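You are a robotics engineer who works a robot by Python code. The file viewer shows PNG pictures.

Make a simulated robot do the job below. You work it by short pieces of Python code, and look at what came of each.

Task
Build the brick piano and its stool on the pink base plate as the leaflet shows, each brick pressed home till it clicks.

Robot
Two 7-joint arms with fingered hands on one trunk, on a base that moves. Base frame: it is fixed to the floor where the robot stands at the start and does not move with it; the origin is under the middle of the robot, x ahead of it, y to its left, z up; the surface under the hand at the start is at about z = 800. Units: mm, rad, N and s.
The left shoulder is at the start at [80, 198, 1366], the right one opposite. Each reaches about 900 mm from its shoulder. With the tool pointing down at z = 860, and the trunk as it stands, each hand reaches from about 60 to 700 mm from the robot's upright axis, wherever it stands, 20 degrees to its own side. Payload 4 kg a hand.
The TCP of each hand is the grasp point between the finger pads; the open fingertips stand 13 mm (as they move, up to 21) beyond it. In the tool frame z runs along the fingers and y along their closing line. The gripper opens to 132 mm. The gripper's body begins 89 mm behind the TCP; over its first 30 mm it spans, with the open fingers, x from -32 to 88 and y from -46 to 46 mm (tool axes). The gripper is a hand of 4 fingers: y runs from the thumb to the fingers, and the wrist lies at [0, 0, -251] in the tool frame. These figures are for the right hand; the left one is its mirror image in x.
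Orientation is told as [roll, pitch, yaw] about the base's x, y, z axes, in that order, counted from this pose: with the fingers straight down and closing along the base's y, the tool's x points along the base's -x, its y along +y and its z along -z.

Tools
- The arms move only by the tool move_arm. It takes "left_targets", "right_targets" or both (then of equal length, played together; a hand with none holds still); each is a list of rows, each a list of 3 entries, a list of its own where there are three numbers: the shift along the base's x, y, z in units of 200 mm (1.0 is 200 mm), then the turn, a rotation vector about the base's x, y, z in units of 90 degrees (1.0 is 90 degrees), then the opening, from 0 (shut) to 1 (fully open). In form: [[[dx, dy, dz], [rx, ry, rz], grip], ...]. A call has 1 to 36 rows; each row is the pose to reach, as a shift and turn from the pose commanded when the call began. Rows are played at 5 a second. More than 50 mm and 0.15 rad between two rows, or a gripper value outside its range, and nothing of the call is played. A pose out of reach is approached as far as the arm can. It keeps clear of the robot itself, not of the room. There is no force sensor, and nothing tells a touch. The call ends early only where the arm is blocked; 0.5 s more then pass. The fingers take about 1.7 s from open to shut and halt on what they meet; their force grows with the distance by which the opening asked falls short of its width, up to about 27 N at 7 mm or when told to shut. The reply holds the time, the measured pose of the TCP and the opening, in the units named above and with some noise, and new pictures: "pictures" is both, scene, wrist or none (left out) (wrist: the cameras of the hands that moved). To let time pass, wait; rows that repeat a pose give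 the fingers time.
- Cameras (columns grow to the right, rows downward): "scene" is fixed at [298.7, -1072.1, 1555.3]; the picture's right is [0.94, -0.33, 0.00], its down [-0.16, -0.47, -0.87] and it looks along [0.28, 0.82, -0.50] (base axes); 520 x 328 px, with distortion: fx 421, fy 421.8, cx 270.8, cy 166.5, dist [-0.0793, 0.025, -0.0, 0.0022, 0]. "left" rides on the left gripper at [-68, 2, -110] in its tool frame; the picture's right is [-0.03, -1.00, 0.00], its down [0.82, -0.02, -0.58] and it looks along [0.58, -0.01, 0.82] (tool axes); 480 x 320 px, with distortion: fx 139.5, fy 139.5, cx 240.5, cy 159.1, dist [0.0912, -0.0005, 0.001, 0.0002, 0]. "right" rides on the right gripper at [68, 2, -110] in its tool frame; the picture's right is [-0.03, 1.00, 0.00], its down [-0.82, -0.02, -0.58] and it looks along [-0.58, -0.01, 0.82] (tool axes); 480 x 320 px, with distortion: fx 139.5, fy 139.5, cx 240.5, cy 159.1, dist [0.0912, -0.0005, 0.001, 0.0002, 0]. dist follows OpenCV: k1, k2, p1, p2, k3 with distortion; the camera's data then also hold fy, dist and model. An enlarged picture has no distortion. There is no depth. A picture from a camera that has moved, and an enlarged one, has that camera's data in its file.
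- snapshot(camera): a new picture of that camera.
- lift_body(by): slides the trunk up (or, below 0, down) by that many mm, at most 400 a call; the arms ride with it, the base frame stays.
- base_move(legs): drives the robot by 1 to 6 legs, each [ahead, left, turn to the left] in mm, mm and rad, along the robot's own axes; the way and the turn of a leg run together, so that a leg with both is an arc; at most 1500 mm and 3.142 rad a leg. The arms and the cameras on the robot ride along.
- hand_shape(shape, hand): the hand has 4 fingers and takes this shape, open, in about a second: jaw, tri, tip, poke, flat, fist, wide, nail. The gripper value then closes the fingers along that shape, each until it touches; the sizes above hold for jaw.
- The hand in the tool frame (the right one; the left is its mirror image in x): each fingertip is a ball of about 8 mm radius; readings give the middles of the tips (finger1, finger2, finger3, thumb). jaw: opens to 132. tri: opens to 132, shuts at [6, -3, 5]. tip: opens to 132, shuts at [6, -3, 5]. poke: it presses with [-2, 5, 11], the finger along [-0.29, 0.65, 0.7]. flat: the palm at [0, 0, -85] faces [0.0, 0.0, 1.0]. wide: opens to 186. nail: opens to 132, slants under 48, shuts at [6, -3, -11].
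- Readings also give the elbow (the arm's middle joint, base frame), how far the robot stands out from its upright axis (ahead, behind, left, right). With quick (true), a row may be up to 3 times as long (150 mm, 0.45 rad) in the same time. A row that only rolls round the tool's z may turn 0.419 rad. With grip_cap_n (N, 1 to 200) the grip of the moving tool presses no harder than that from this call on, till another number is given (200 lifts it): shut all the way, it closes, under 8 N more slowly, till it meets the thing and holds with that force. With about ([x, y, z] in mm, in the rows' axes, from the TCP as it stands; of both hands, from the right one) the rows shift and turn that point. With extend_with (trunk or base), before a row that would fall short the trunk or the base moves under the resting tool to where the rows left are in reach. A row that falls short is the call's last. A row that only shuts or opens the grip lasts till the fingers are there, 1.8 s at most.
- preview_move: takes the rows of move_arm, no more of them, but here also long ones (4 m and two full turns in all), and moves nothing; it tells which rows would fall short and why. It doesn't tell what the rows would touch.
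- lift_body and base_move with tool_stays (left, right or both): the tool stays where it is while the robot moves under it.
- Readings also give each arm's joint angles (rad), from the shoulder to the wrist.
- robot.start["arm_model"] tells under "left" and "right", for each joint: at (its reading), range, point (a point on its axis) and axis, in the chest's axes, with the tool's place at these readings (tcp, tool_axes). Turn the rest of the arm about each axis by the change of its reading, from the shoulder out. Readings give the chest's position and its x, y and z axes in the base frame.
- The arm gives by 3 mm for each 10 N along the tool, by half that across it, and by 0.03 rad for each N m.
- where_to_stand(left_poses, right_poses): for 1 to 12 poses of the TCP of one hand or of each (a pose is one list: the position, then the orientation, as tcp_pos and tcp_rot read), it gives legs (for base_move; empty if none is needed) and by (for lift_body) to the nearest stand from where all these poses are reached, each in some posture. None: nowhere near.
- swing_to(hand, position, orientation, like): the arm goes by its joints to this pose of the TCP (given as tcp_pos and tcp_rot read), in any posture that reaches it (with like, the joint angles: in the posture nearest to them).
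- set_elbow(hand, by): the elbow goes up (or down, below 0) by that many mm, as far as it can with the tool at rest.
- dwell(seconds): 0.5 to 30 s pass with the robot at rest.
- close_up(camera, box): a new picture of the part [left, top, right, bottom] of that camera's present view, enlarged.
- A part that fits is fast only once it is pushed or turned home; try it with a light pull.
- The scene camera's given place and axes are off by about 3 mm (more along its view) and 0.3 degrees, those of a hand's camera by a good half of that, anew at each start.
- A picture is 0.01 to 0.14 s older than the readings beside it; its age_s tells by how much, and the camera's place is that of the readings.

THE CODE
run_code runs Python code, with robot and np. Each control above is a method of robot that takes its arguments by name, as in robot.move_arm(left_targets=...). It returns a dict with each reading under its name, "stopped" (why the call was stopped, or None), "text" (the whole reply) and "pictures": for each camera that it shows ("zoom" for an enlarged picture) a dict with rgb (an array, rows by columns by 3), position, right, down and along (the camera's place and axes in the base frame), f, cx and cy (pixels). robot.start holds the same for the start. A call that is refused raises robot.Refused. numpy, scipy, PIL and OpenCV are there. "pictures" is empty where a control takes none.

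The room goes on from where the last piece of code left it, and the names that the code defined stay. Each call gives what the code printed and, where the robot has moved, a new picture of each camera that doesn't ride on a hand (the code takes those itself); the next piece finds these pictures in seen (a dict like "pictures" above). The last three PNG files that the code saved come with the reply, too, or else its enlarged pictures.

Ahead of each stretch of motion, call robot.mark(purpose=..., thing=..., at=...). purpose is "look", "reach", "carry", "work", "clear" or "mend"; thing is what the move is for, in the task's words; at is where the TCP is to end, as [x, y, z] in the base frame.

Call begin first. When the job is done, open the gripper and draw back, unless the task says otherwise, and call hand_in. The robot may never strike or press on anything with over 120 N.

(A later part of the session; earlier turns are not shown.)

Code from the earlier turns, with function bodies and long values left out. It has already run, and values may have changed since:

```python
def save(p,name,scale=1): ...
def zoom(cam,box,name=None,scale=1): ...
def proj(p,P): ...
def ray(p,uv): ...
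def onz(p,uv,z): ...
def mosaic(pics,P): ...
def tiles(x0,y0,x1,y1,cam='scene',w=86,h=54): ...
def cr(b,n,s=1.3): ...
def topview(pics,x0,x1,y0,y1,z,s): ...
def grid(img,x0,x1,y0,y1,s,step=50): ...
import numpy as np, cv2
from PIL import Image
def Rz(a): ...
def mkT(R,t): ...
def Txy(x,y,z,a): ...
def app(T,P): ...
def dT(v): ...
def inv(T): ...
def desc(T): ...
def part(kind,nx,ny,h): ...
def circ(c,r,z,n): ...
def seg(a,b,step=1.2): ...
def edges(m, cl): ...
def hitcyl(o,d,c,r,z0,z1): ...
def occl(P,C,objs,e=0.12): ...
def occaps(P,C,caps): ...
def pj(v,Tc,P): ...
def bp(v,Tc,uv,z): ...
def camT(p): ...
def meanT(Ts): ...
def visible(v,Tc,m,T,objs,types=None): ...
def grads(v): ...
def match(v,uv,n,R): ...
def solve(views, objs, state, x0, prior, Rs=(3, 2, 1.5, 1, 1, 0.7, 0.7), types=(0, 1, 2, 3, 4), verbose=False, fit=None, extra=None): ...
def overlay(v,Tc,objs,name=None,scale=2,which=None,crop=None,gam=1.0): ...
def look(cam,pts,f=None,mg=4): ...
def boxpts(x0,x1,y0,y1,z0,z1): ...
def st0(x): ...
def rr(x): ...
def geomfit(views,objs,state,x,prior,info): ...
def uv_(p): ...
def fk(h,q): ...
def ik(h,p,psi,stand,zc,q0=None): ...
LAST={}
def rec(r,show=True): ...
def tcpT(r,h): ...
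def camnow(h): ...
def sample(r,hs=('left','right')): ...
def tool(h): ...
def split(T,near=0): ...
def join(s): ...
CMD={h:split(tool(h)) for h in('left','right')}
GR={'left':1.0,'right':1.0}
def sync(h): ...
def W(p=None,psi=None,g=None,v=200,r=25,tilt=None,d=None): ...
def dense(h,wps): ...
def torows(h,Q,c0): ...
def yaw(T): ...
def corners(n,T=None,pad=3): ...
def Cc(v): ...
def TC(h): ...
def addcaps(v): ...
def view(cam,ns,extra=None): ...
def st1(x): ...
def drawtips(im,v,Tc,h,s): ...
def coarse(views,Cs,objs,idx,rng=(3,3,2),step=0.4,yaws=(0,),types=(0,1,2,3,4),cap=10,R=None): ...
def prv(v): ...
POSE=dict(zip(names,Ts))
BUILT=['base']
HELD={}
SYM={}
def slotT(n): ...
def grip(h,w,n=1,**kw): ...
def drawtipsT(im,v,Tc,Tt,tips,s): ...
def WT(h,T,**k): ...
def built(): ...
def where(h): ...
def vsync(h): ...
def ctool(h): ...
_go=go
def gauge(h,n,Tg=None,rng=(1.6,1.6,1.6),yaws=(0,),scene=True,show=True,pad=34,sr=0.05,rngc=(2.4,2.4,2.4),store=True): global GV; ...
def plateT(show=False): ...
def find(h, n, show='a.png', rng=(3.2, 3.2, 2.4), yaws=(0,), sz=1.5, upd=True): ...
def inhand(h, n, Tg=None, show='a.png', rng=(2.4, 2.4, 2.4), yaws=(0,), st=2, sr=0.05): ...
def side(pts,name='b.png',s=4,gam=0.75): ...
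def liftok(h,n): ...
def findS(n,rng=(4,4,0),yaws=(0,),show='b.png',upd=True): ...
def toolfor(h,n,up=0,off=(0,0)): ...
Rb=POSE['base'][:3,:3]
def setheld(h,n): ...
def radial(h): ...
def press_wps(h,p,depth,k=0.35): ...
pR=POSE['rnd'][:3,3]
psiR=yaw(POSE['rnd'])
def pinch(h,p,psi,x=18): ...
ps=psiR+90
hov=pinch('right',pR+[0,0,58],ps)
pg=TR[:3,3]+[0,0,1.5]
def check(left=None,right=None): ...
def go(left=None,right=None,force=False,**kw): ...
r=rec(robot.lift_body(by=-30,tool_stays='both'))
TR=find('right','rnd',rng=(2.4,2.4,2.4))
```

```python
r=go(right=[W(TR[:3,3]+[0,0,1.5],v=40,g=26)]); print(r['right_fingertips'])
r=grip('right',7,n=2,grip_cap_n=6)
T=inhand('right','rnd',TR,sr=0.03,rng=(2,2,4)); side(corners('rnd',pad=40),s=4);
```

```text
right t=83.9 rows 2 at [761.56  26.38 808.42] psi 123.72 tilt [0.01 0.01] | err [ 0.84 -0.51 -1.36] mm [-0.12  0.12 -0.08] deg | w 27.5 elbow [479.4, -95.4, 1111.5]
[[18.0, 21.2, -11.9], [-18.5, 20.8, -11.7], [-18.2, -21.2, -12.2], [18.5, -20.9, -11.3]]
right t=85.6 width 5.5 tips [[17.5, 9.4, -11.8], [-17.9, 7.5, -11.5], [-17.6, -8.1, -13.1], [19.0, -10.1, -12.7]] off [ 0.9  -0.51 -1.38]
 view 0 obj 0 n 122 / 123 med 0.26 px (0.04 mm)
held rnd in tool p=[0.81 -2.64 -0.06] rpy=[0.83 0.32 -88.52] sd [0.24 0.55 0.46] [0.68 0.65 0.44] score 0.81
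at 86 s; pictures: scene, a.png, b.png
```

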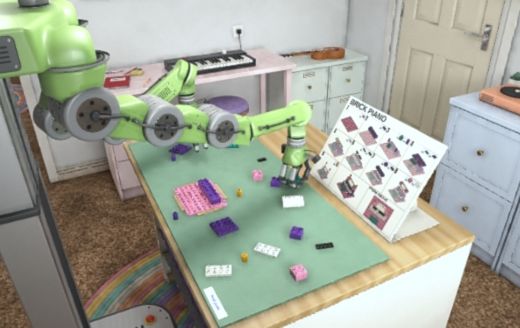

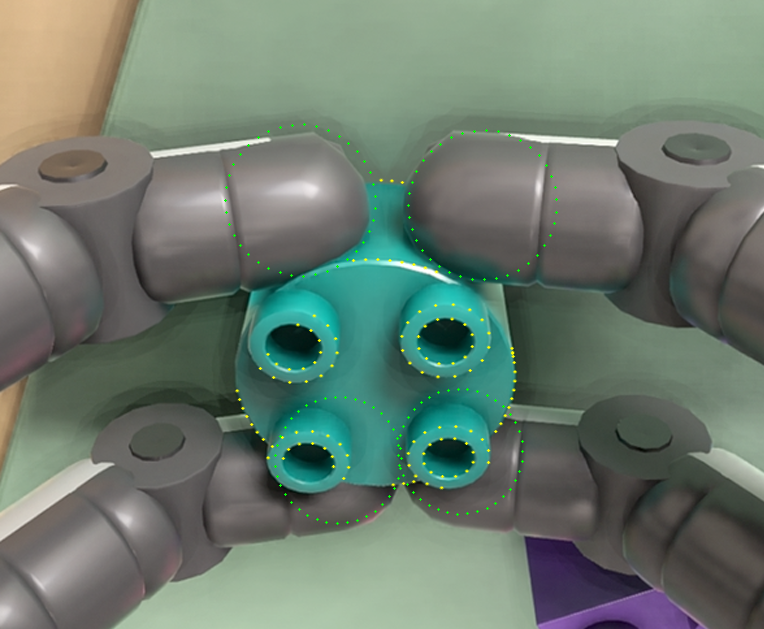

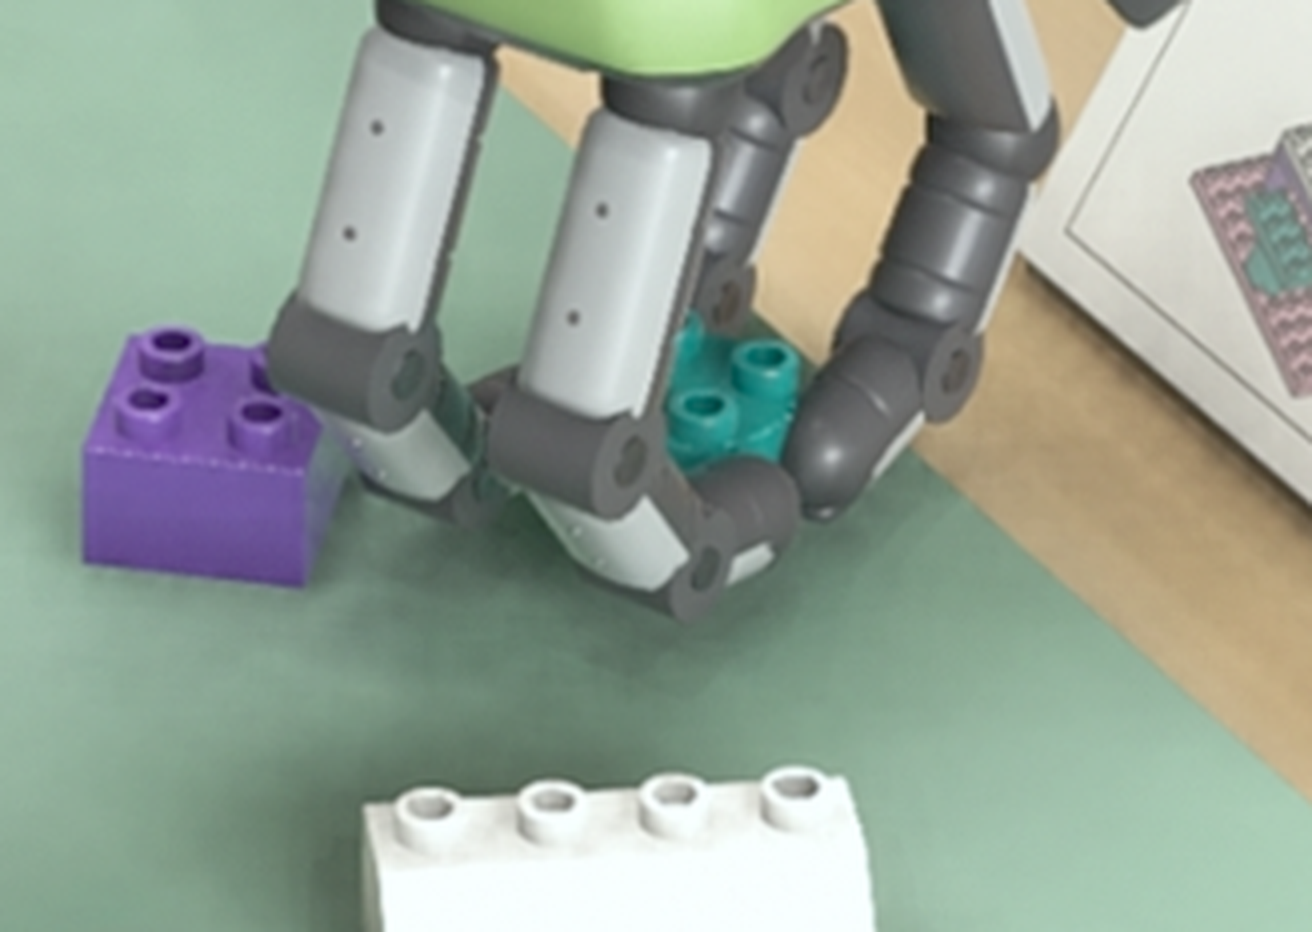

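```python
SYM['rnd']=90
print(np.degrees(split(toolfor('right','rnd',8),CMD['right'][5])[3:]))
robot.mark(purpose='carry',thing='teal round brick',at=toolfor('right','rnd',0)[:3,3].tolist())
r=go(right=[W(d=[0,0,14],v=60,r=6),W(d=[-6,0,22],v=100)]); print(r['right_fingertips'])
T=inhand('right','rnd',sr=0.05,rng=(2.4,2.4,4),yaws=(-3,0,3)); side(corners('rnd',pad=40)+[0,0,25],s=3);
```

```text
[-0.77922513 -0.43864416 96.69074727]
right t=86.7 rows 4 at [757.08  27.07 844.5 ] psi 123.74 tilt [ 0.17 -0.11] | err [ 2.36  0.18 -1.28] mm [ 0.04 -0.01 -0.06] deg | w 3.9 elbow [466.2, -100.6, 1092.1]
[[18.0, 9.3, -11.1], [-17.9, 9.4, -10.7], [-18.1, -9.3, -11.4], [19.0, -10.0, -11.8]]
 view 0 obj 0 n 125 / 127 med 0.25 px (0.03 mm)
held rnd in tool p=[0.93 -2.80 -1.26] rpy=[1.49 0.08 -87.32] sd [0.27 0.56 0.49] [0.68 0.71 0.43] score 0.89
at 87 s; pictures: scene, a.png, b.png
```

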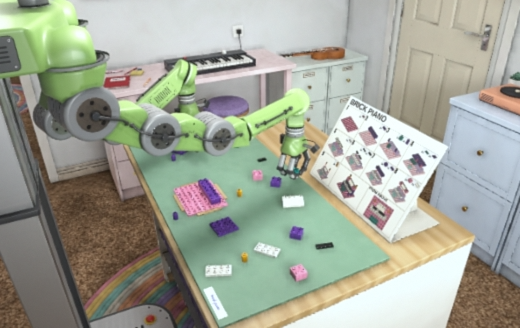

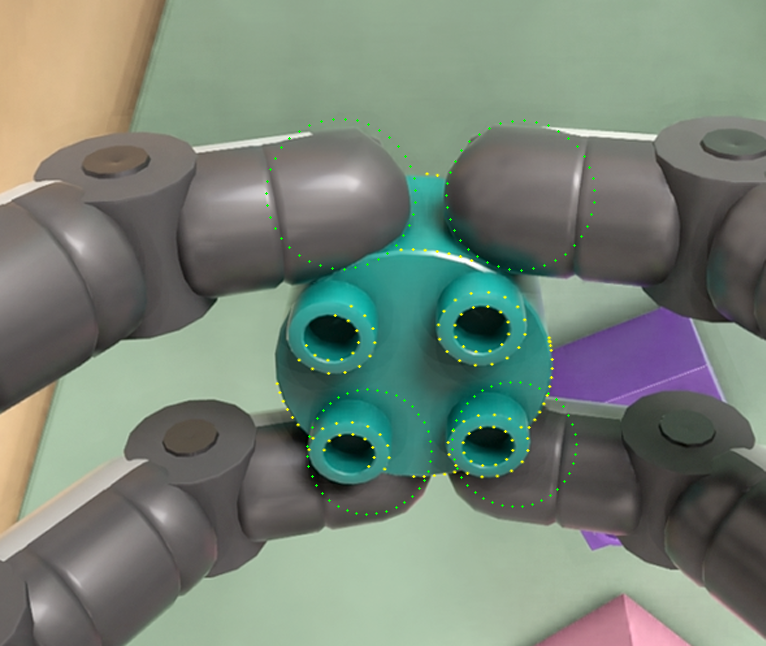

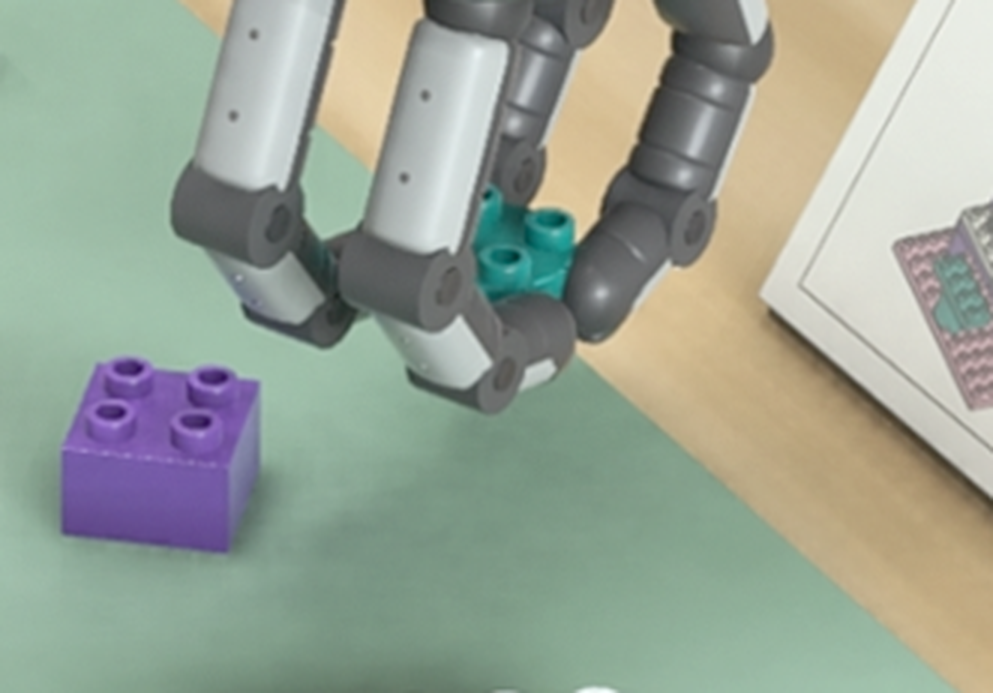

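```python
ws=[WT('right',toolfor('right','rnd',46,(0,130)),r=40,v=220),WT('right',toolfor('right','rnd',44,(0,12)),r=20,v=200),WT('right',toolfor('right','rnd',9,(0,0)),v=70)]
print(check(right=ws))
```

```text
(True, 'every row is in reach\nright fingertips at the last pose, as now bent (base frame): [[389.0, 23.0, 837.0], [386.0, 59.0, 836.0], [403.0, 61.0, 836.0], [408.0, 24.0, 837.0]]')
at 87 s; pictures: scene
```

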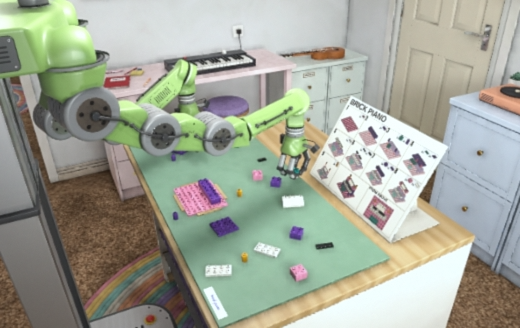

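```python
r=go(right=ws); print(r['right_fingertips'])
E=gauge('right','rnd',rng=(2,2,2.4),yaws=(-3,0,3),rngc=(3.2,3.2,2.4),pad=45)
```

```text
right t=90.2 rows 12 at [397.8   41.97 825.64] psi 95.26 tilt [-1.32 -0.3 ] | err [ 1.6  -0.85  0.98] mm [ 0.15 -0.   -0.23] deg | w 6.3 elbow [217.8, -182.6, 970.9]
[[17.1, 11.6, -10.6], [-18.3, 11.3, -11.3], [-17.8, -10.9, -10.9], [18.8, -11.0, -11.3]]
GAUGE rnd off slot (right,back,up): p=[2.03 3.81 9.00] rpy=[1.18 -0.13 -2.22] sd [0.24 0.36 0.35] [0.54 0.65 0.43] score 0.88
    [('right', 143, 149, 0.05), ('scene', 85, 112, 0.33)] scene shift [ 0.7   0.53 -0.  ]
    vision - cmd [ 2.51 -2.05  0.89] [0.12 0.04 0.05]
    in tool p=[1.37 -4.39 -2.15] rpy=[1.24 -1.08 -89.62]
at 90 s; pictures: scene
```

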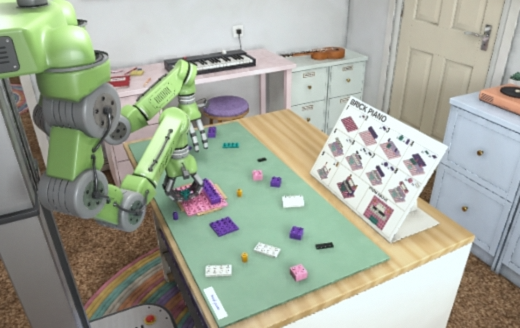

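View /workdir/runs/start0/g.png

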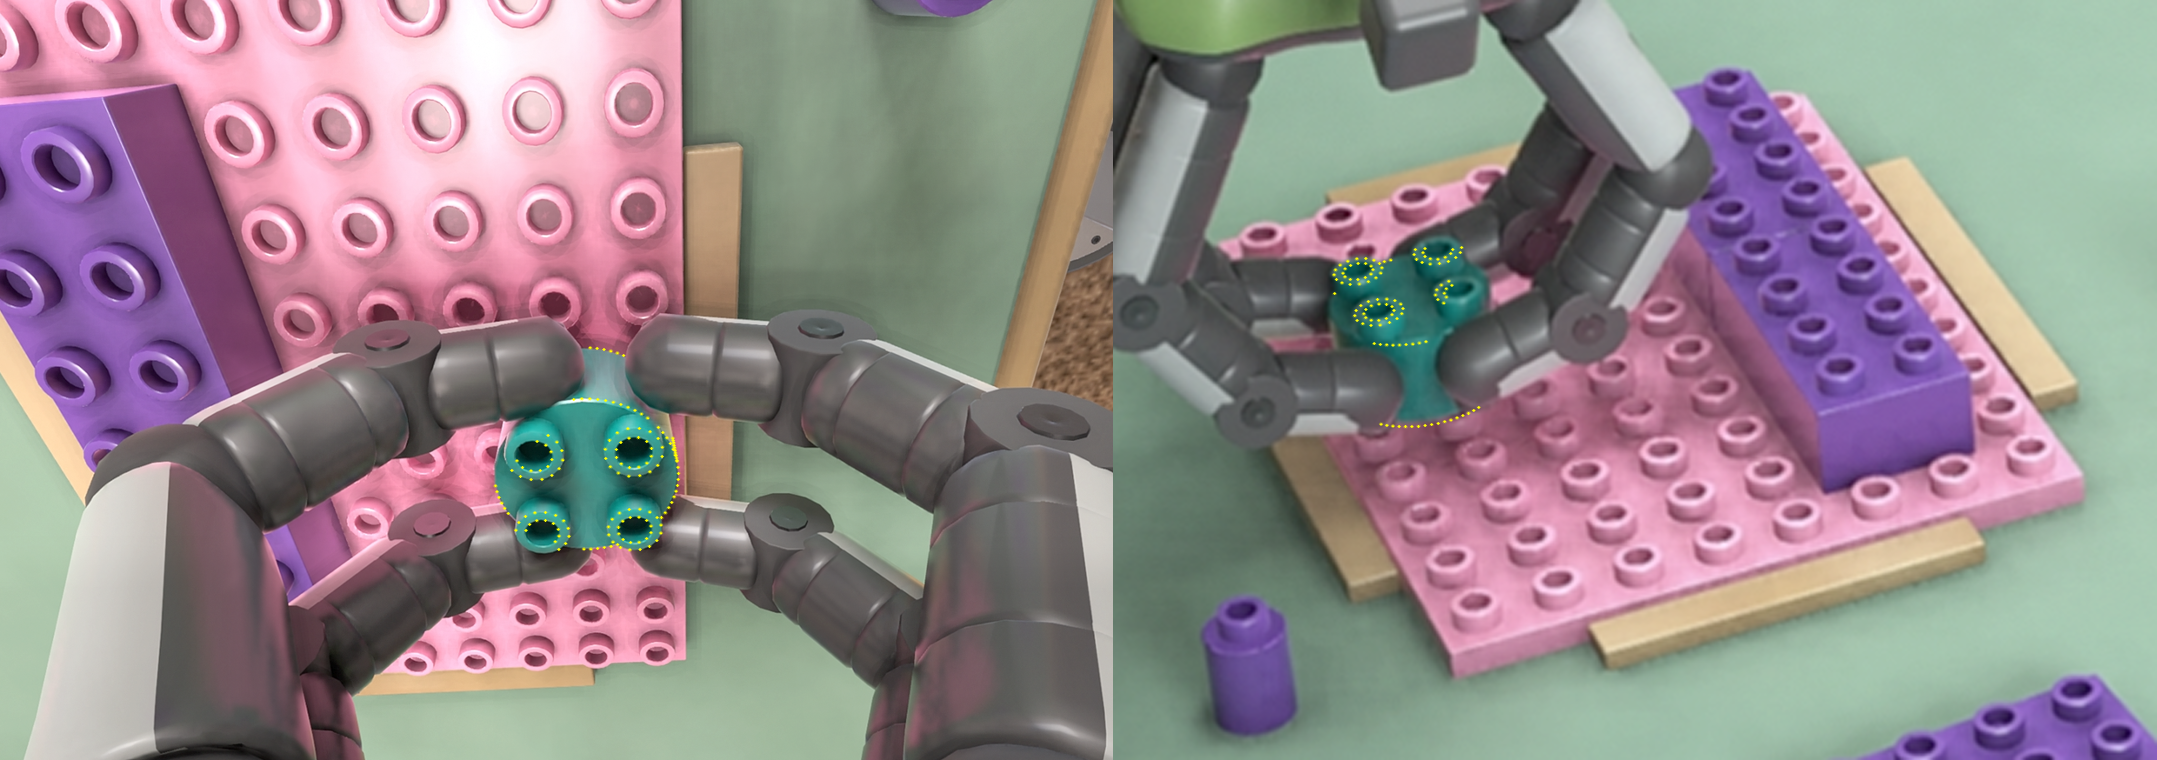

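```python
import inspect
def shrink(name='g.png',w=1850):
    im=Image.open(name)
    if im.width>w: im.resize((w,int(im.height*w/im.width)),Image.LANCZOS).save(name)
_gauge=gauge
def gauge(*a,**k):
    E=_gauge(*a,**k)
    if k.get('show',True): shrink()
    return E
r=go(right=[WT('right',toolfor('right','rnd',5.6),v=15)]); print(r['right_fingertips'])
E=gauge('right','rnd',rng=(2,2,2),yaws=(-2,0,2),pad=45)
```

```text
right t=91.0 rows 2 at [393.03  42.46 821.93] psi 97.47 tilt [-1.63  0.91] | err [-1.74  0.38 -0.31] mm [-0.24  0.02 -0.31] deg | w 6.3 elbow [217.7, -183.1, 975.7]
[[17.1, 11.6, -10.6], [-18.3, 11.3, -11.3], [-17.8, -10.9, -10.9], [18.8, -11.0, -11.3]]
GAUGE rnd off slot (right,back,up): p=[1.09 -0.61 4.79] rpy=[-0.09 -0.52 -0.10] sd [0.24 0.42 0.36] [0.64 0.63 0.44] score 0.90
    [('right', 142, 145, 0.05), ('scene', 85, 112, 0.28)] scene shift [ 0.69  0.52 -0.  ]
    vision - cmd [-0.48 -0.96 -0.85] [-0.28  0.1  -0.11]
    in tool p=[1.18 -4.40 -2.10] rpy=[0.98 -1.13 -89.62]
at 91 s; pictures: scene, g.png
```

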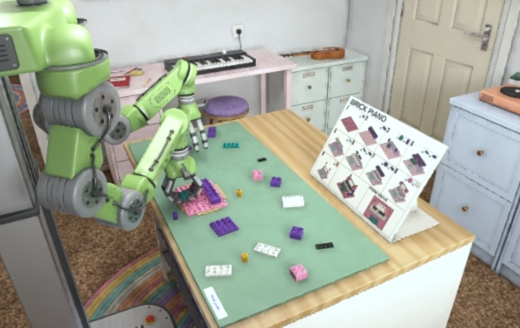

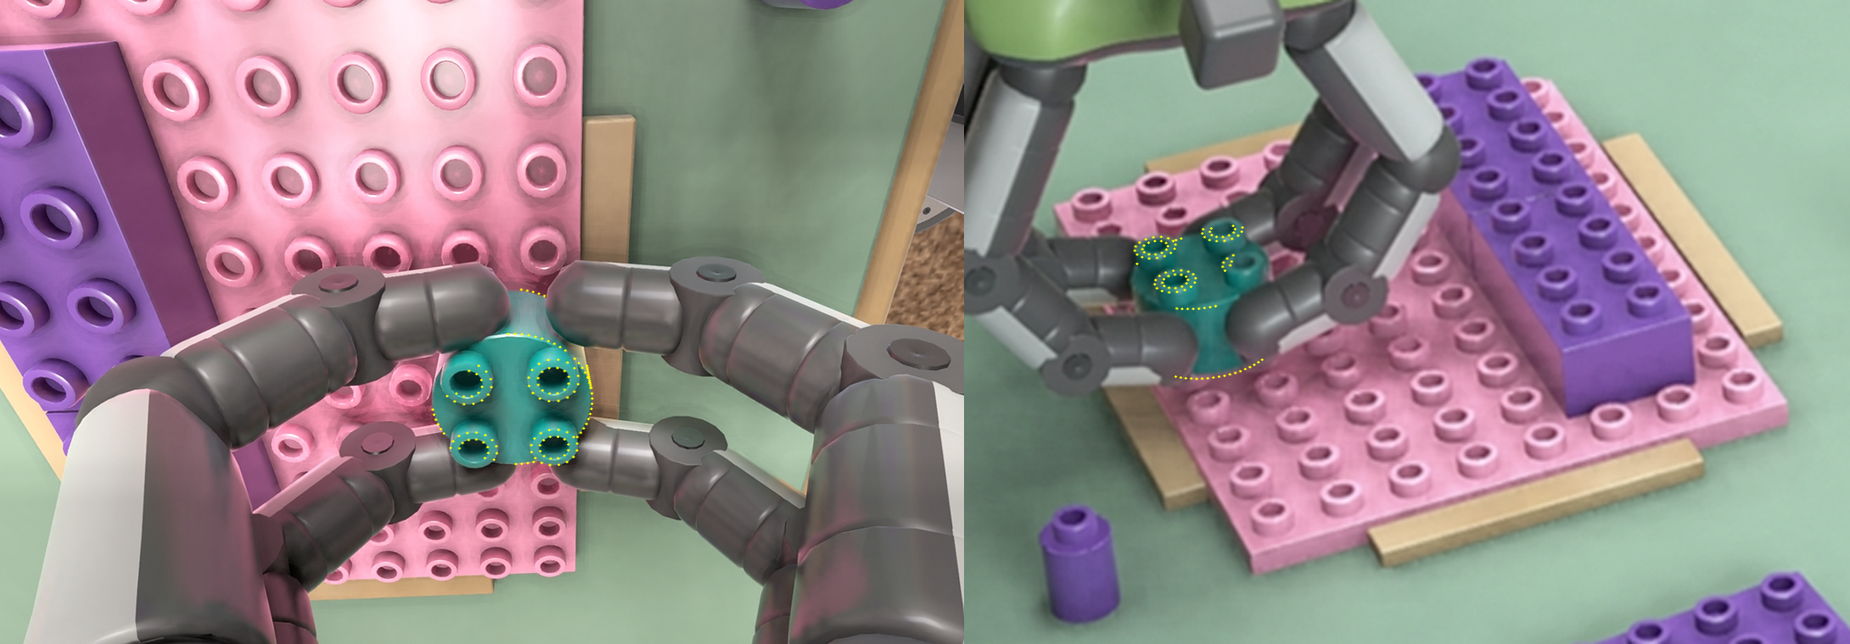

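```python
robot.mark(purpose='work',thing='teal round brick',at=toolfor('right','rnd',0)[:3,3].tolist())
r=go(right=[WT('right',toolfor('right','rnd',5.0),v=10,r=0),WT('right',toolfor('right','rnd',0.3),v=12)]); print(r['right_fingertips'])
E=gauge('right','rnd',Tg=slotT('rnd')@Txy(0,0,2.4,0),rng=(2,2,2.4),yaws=(-2,0,2),pad=45,store=False)
```

```text
right t=92.1 rows 3 at [394.62  44.73 818.46] psi 97.49 tilt [-0.87  0.59] | err [-0.12  2.48  1.57] mm [ 0.27 -0.38 -0.28] deg | w 6.9 elbow [216.5, -184.6, 972.9]
[[17.1, 11.6, -10.6], [-18.3, 9.6, -10.3], [-18.4, -10.9, -12.0], [19.4, -11.5, -12.4]]
GAUGE rnd off slot (right,back,up): p=[-0.13 -0.08 2.92] rpy=[0.03 -1.29 0.10] sd [0.21 0.38 0.32] [0.54 0.58 0.42] score 0.88
    [('right', 153, 158, 0.04), ('scene', 93, 123, 0.21)] scene shift [ 0.69  0.14 -0.  ]
    vision - cmd [0.54 0.23 1.61] [ 0.24 -0.27  0.05]
    in tool p=[1.14 -3.73 -1.12] rpy=[-0.51 -0.85 -89.56]
at 92 s; pictures: scene, g.png
```

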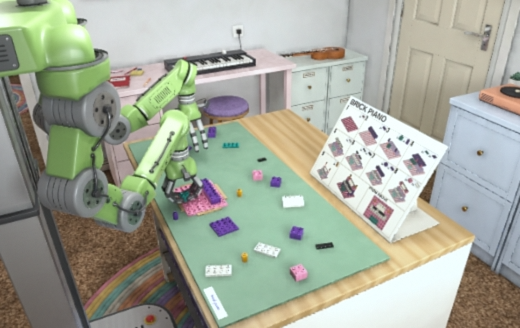

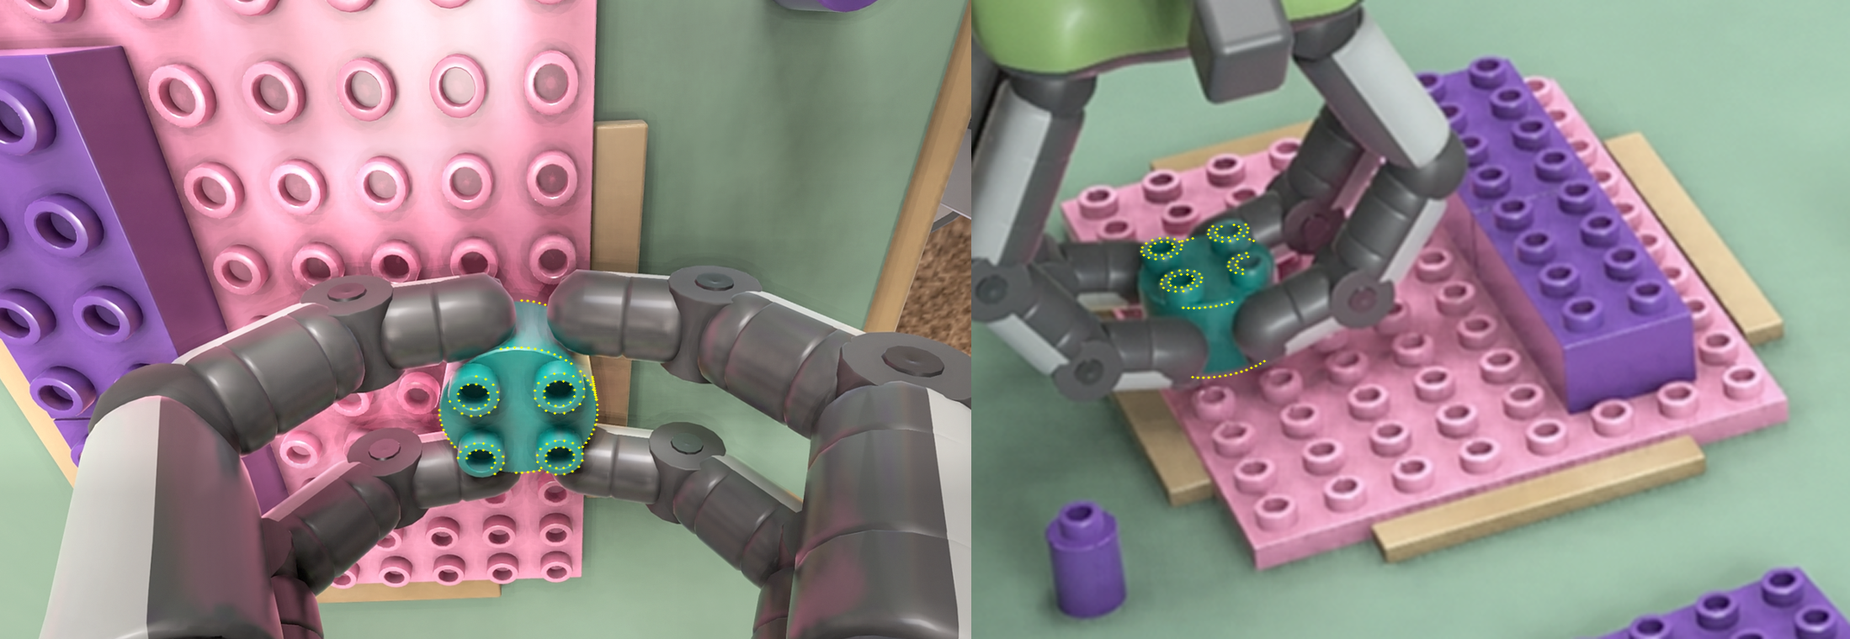

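```python
HELD.pop('right',None)
pS=slotT('rnd')[:3,3]; ps=yaw(POSE['base'])+180
top=pS+Rb@[18,0,21.5]
r=grip('right',40,grip_cap_n=10)
r=go(right=[W(d=[0,0,27],v=100,r=6),W(top+[0,0,8],psi=ps,tilt=(0,0),g=4,r=2,v=60),W(top+[0,0,3],v=25,r=0)]+press_wps('right',top,9)); print(r['right_fingertips'])
E=gauge('right','rnd',rng=(0.8,0.8,2.8),pad=45,store=False,sr=0.02)
```

```text
right t=93.5 width 41.9 tips [[18.4, 27.6, -11.2], [-17.2, 27.9, -11.0], [-17.6, -34.1, -9.2], [19.2, -27.8, -11.0]] off [-0.8   1.61  0.43]
right t=95.6 rows 8 at [396.72  26.37 830.91] psi 97.96 tilt [ 0.6  -0.06] | err [-2.81  2.7   4.02] mm [ 0.6  -0.06 -0.21] deg | w 10.3 elbow [209.1, -196.9, 971.9]
[[18.3, 8.1, -12.4], [-18.1, 16.1, -12.1], [-18.4, -11.1, -12.6], [18.3, -12.9, -12.4]]
GAUGE rnd off slot (right,back,up): p=[-0.38 0.17 2.33] rpy=[-2.12 -0.14 -0.26] sd [0.17 0.47 0.51] [0.77 0.53 0.75] score 0.64
    [('right', 133, 168, 0.13), ('scene', 34, 70, 0.24)] scene shift [-0.74  0.56 -0.  ]
    vision - cmd [-3.2  1.4  3.3] [ 0.64 -0.04  0.11]
    in tool p=[18.56 -5.41 -13.69] rpy=[-0.77 2.24 -90.40]
at 96 s; pictures: scene, g.png
```

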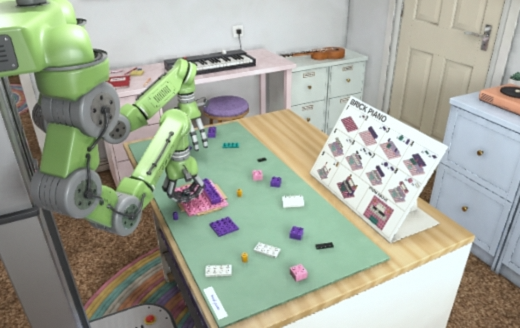

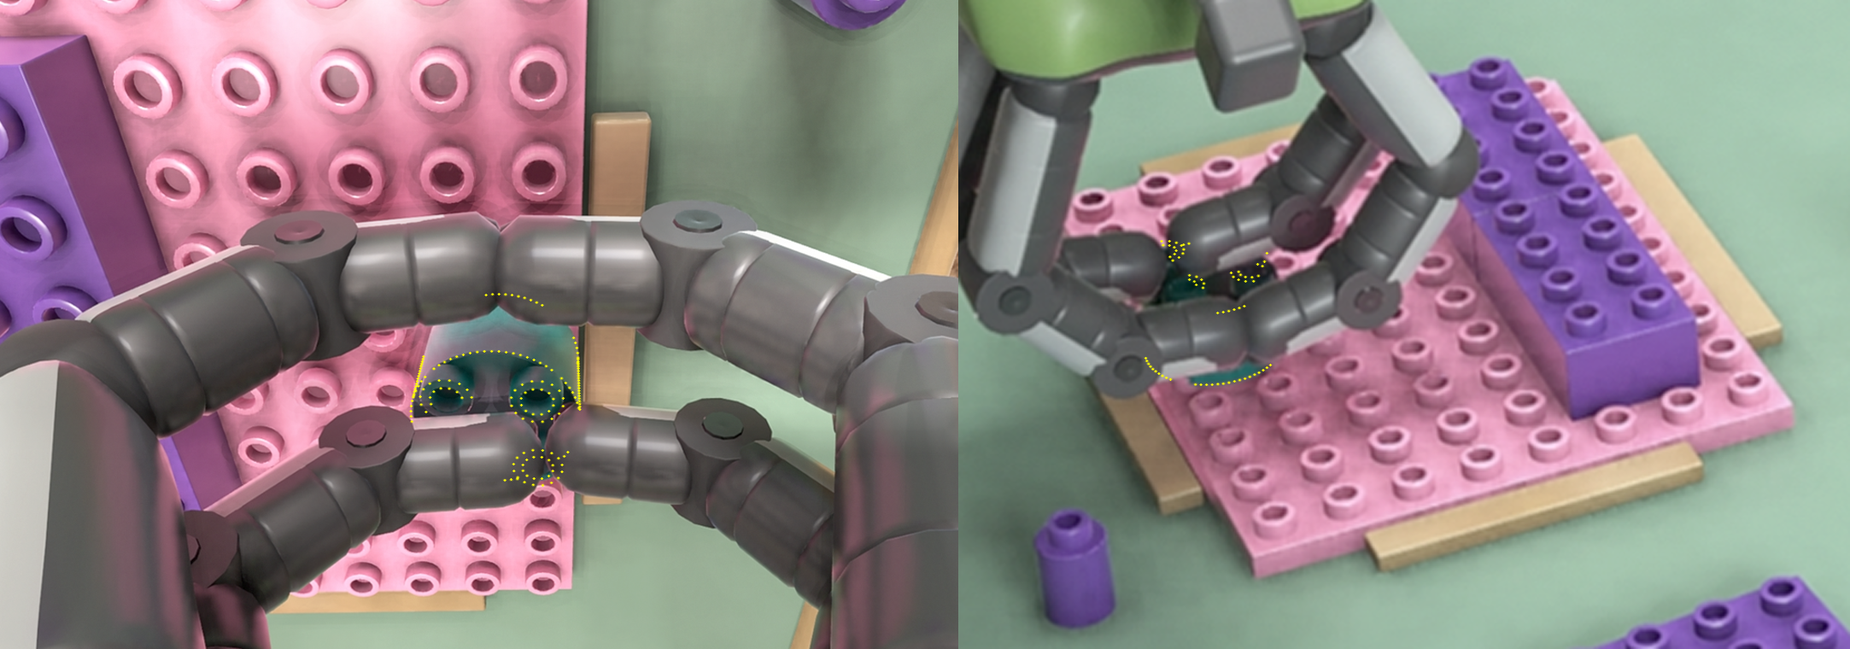

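```python
robot.mark(purpose='mend',thing='teal round brick',at=top.tolist())
r=go(right=[W(top+[-2,0,-4],g=30,v=30,r=0),W(top+[0,0,11],v=50)]); print(r['right_fingertips'])
E=gauge('right','rnd',Tg=slotT('rnd')@Txy(0,0,2,0),rng=(1.6,1.6,2.4),pad=45,sr=0.04)
```

```text
right t=97.1 rows 4 at [400.05  28.35 845.94] psi 97.90 tilt [ 0.37 -0.09] | err [-1.41  2.2  -0.95] mm [ 0.37 -0.09 -0.27] deg | w 30.5 elbow [211.4, -198.0, 990.1]
[[17.6, 23.3, -10.7], [-17.8, 23.3, -10.9], [-18.5, -23.7, -10.7], [19.4, -23.1, -10.2]]
GAUGE rnd off slot (right,back,up): p=[-0.06 -0.06 0.97] rpy=[-3.22 -2.49 -0.10] sd [0.13 0.32 0.32] [0.51 0.4  0.49] score 0.79
    [('right', 244, 253, 0.07), ('scene', 173, 213, 0.34)] scene shift [-0.44  0.12 -0.  ]
    vision - cmd [-1.65  0.97 -0.94] [ 0.4  -0.04  0.24]
    in tool p=[16.65 -1.46 -30.70] rpy=[-2.88 3.32 -90.50]
at 97 s; pictures: scene, g.png
```

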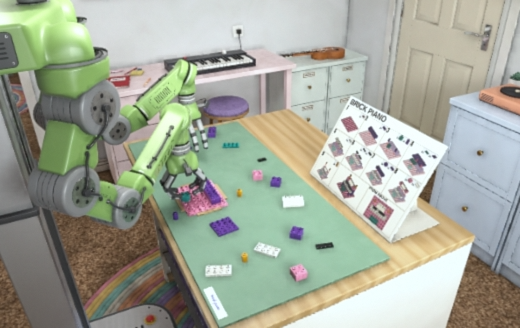

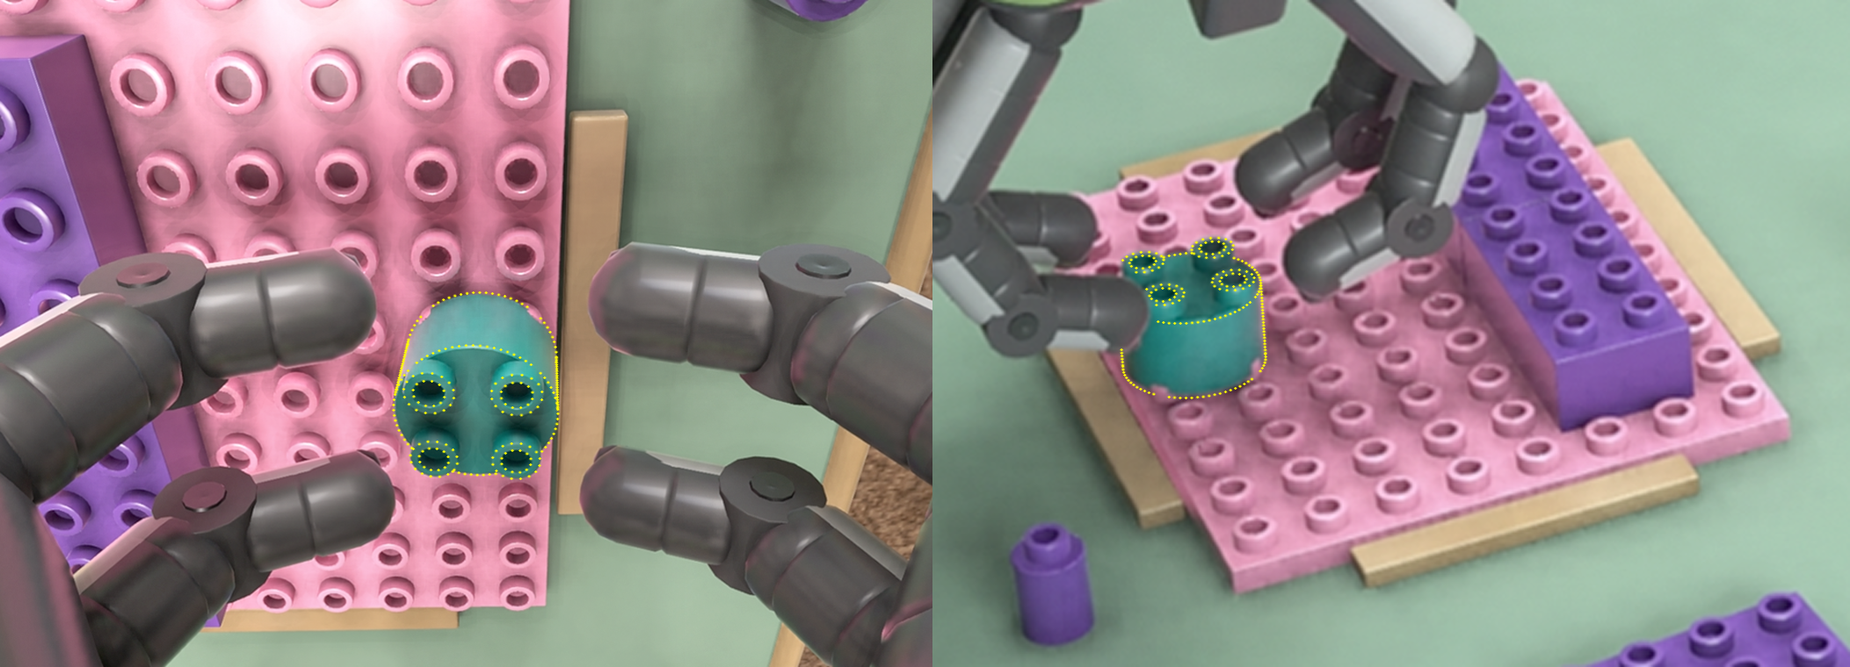

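```python
top=pS+Rb@[18+1.5,-1.5,21.5]
r=go(right=[W(top+[0,0,8],tilt=(0,0),psi=ps,g=0,v=30,r=0)]); print(r['right_fingertips'])
r=go(right=[W(top,v=25,r=0)]+press_wps('right',top,10,k=0.25)); print(r['right_fingertips'])
E=gauge('right','rnd',rng=(0.8,0.8,1.2),pad=45,store=False,sr=0.02)
```

```text
right t=98.0 rows 2 at [400.01  26.61 844.06] psi 97.82 tilt [-0.13  0.09] | err [-0.18  2.15  0.18] mm [-0.13  0.09 -0.35] deg | w 14.9 elbow [211.4, -198.0, 990.1]
[[17.9, 14.0, -10.9], [-18.2, 13.8, -11.1], [-18.0, -13.7, -10.6], [19.3, -15.9, -9.6]]
right t=99.6 rows 4 at [399.6   26.37 827.59] psi 97.89 tilt [0.07 0.05] | err [1.04 3.81 1.7 ] mm [ 0.07  0.05 -0.28] deg | w 0.0 elbow [210.1, -199.1, 979.7]
[[18.6, 2.8, -11.8], [-18.5, 3.0, -13.6], [-17.5, -4.8, -13.2], [18.7, -6.3, -10.4]]
GAUGE rnd off slot (right,back,up): p=[-0.06 0.11 -0.16] rpy=[0.18 -0.00 -0.07] sd [0.32 0.82 1.05] [1.09 0.72 1.05] score 0.67
    [('right', 58, 78, 0.04), ('scene', 12, 24, 0.3)] scene shift [ 0.1   1.03 -0.  ]
    vision - cmd [1.29 1.5  1.28] [ 0.07  0.2  -0.07]
    in tool p=[19.89 -2.02 -12.97] rpy=[-0.10 -0.37 -90.00]
at 100 s; pictures: scene, g.png
```

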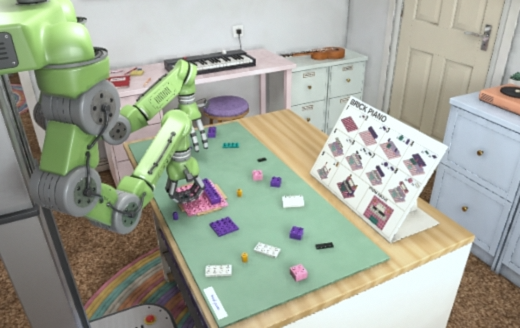

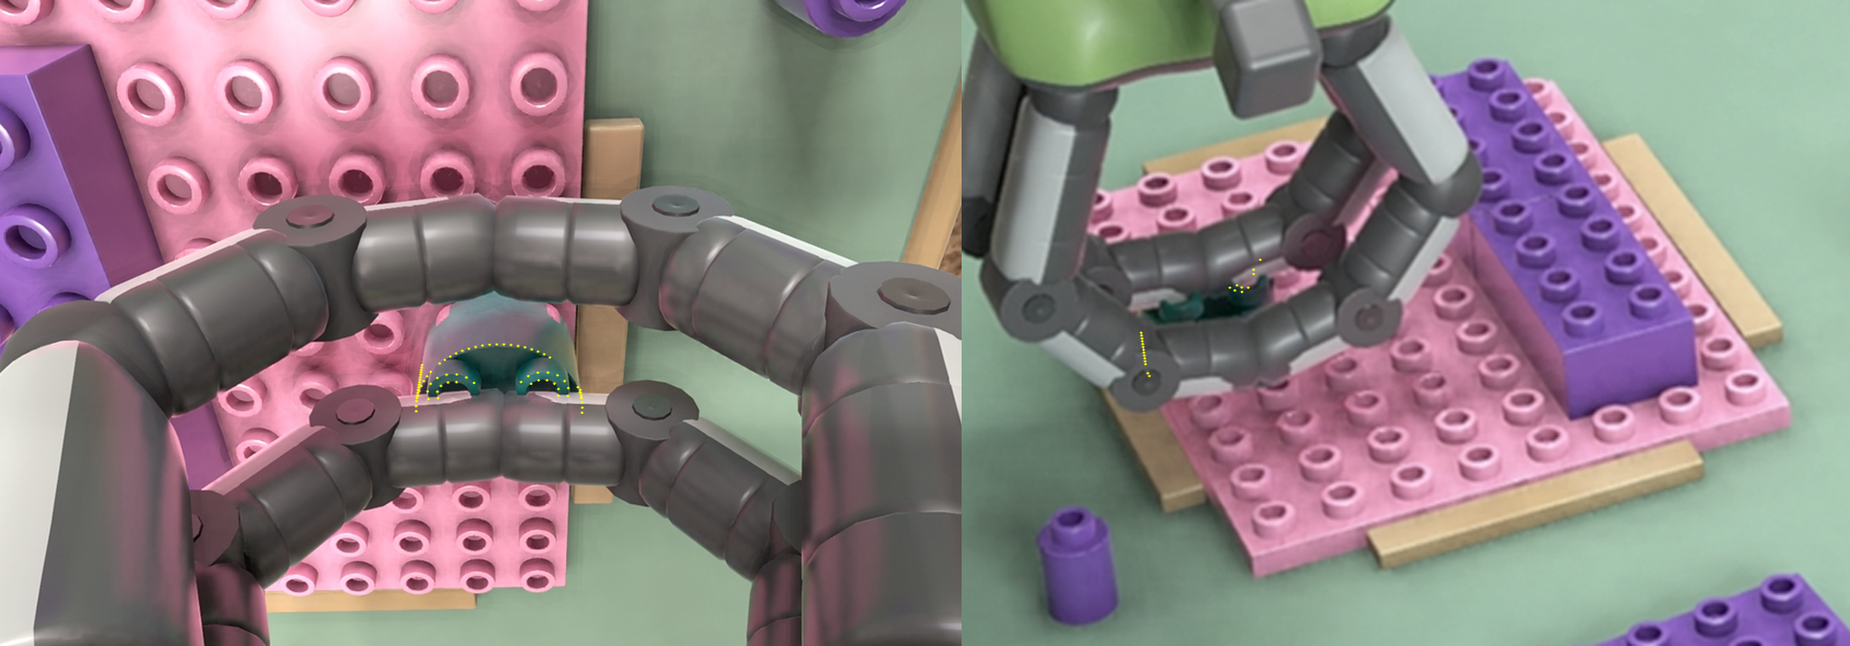

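```python
r=go(right=[W(d=np.array([0,0,-5.5])-1.5*radial('right'),v=20)]); print(r['right_fingertips'])
robot.mark(purpose='clear',thing='teal round brick',at=(top+[0,0,22]).tolist())
r=go(right=[W(top+[0,0,4],v=50,r=3),W(top+Rb@[12,0,22],g=36,v=80)]); print(r['right_fingertips'])
E=gauge('right','rnd',rng=(0.8,0.8,1.2),pad=45,sr=0.04)
```

```text
right t=100.7 rows 2 at [398.56  24.23 827.89] psi 97.92 tilt [ 0.41 -0.05] | err [0.98 2.8  7.5 ] mm [ 0.41 -0.05 -0.25] deg | w 0.0 elbow [208.9, -203.1, 982.0]
[[18.6, 2.8, -11.8], [-18.7, 3.1, -12.6], [-17.6, -4.3, -12.0], [18.7, -6.3, -10.4]]
right t=102.2 rows 5 at [403.24  13.2  857.65] psi 97.82 tilt [-0.23  0.23] | err [ 1.35  0.62 -0.23] mm [-0.23  0.23 -0.35] deg | w 45.4 elbow [206.2, -202.3, 1003.7]
[[18.2, 24.9, -11.1], [-18.3, 27.4, -10.6], [-18.1, -25.4, -12.6], [19.4, -25.2, -8.8]]
GAUGE rnd off slot (right,back,up): p=[0.82 0.55 -0.53] rpy=[-2.27 0.03 0.08] sd [0.38 1.51 1.27] [2.14 1.38 2.15] score 0.14
    [('right', 45, 232, 0.25), ('scene', 33, 178, 0.33)] scene shift [-0.41  0.46  0.  ]
    vision - cmd [0.95 1.91 0.03] [-0.19  0.2  -0.39]
    in tool p=[29.05 -0.82 -43.97] rpy=[0.19 2.05 -89.52]
at 102 s; pictures: scene, g.png
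```

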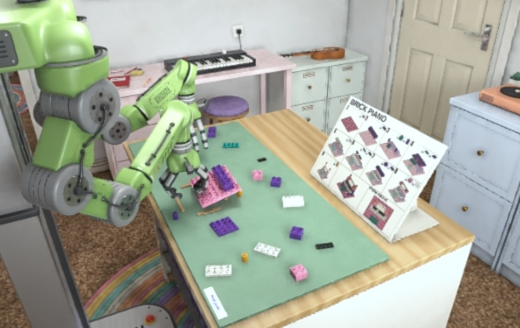

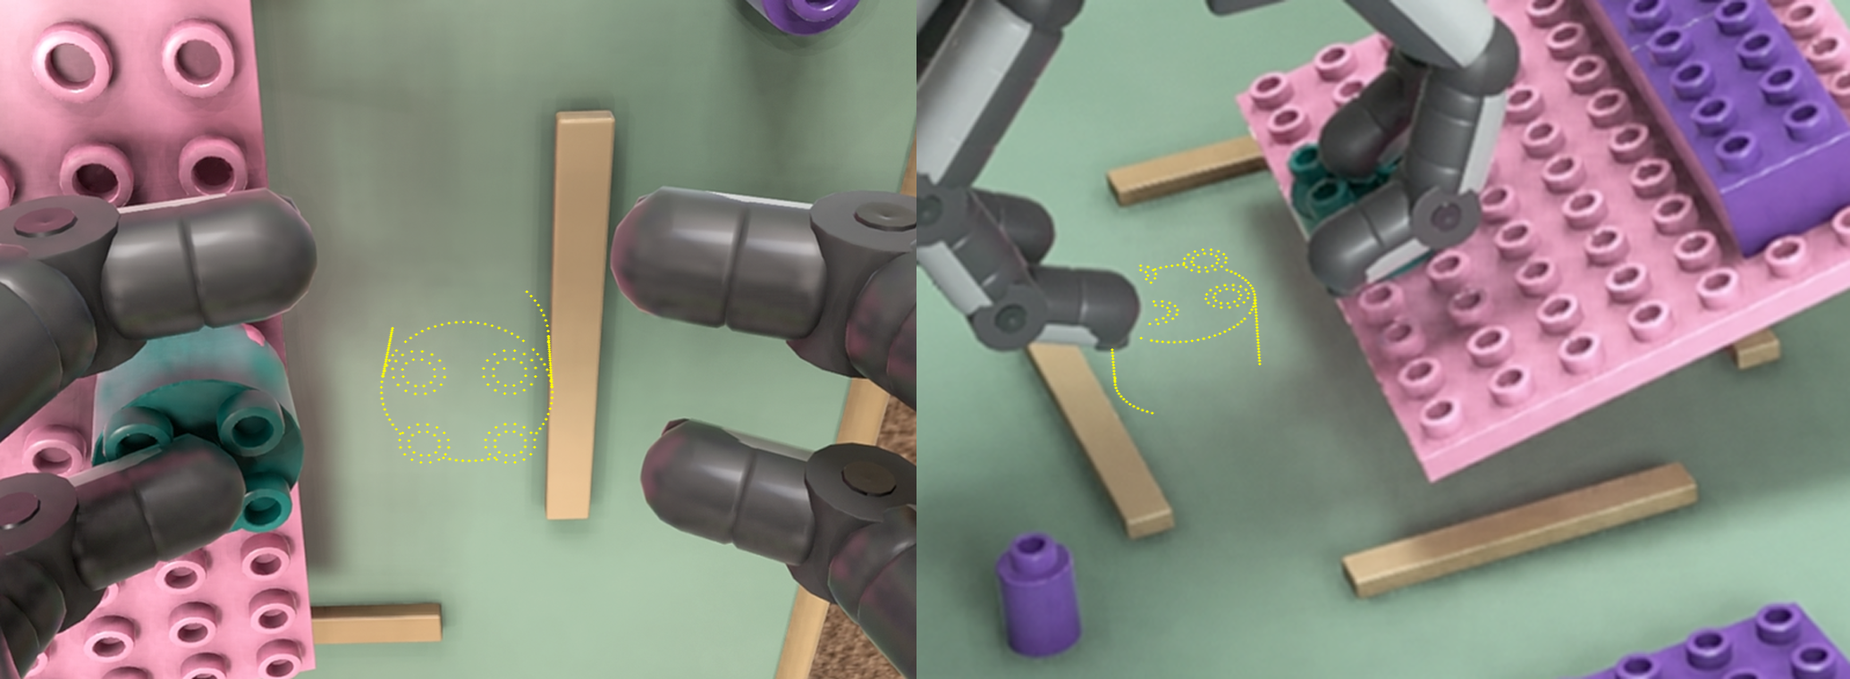

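```python
CMD['right'][:3]-=[0.95,1.91,0.03]; CMD['right'][3:]-=np.radians([-0.19,0.2,-0.39])
BUILT.append('rnd')
vS=addcaps(look('scene',boxpts(340,620,-70,170,800,900))); vH=addcaps(look('right',boxpts(360,560,-40,160,808,870)))
Image.fromarray(vS['rgb']).resize((vS['rgb'].shape[1]*2,vS['rgb'].shape[0]*2),Image.LANCZOS).save('a.png'); Image.fromarray(vH['rgb']).save('b.png'); print(vS['rgb'].shape,vH['rgb'].shape); shrink('b.png')
print(LAST['text'])
```

```text
(533, 679, 3) (1088, 1551, 3)
clock: 102.2
left_tcp_pos: [470.7, 336.5, 876.5]
left_tcp_rot: [-0.008, 0.003, 0.347]
left_width: 130.8
left_shape: tip
left_fingertips: [[-18.4, 73.6, 6.6], [17.7, 74.1, 6.1], [18.0, -73.7, 5.5], [-17.2, -74.3, 4.7]]
left_joint angles: [0.318, -0.428, 1.29, 1.168, 1.941, 2.766, -2.887]
left_elbow: [210.8, 209.9, 1021.9]
right_tcp_pos: [400.0, 12.9, 859.4]
right_tcp_rot: [0.004, 0.003, 1.71]
right_width: 45.4
right_shape: nail
right_fingertips: [[18.2, 24.9, -11.1], [-18.3, 27.4, -10.6], [-18.1, -25.4, -12.6], [19.4, -25.2, -8.8]]
right_joint angles: [-0.696, -0.667, 1.257, 1.436, 1.946, 2.752, -0.496]
right_elbow: [206.2, -202.3, 1003.7]
right joints allow a turn about the tool's z of: [3.491, -2.793]
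trunk travel left (down, up): [-662.0, 178.0]
robot x, y, heading: [86.9, -33.4, 0.144]
stands out: [528.0, 275.0, 399.0, 347.0]
chest position: [87.7, -31.0, 1259.5]
chest axes: [[0.99, 0.1409, -0.0012], [-0.1409, 0.99, -0.0005], [0.0011, 0.0007, 1.0]]
at 102 s; pictures: a.png, b.png
```

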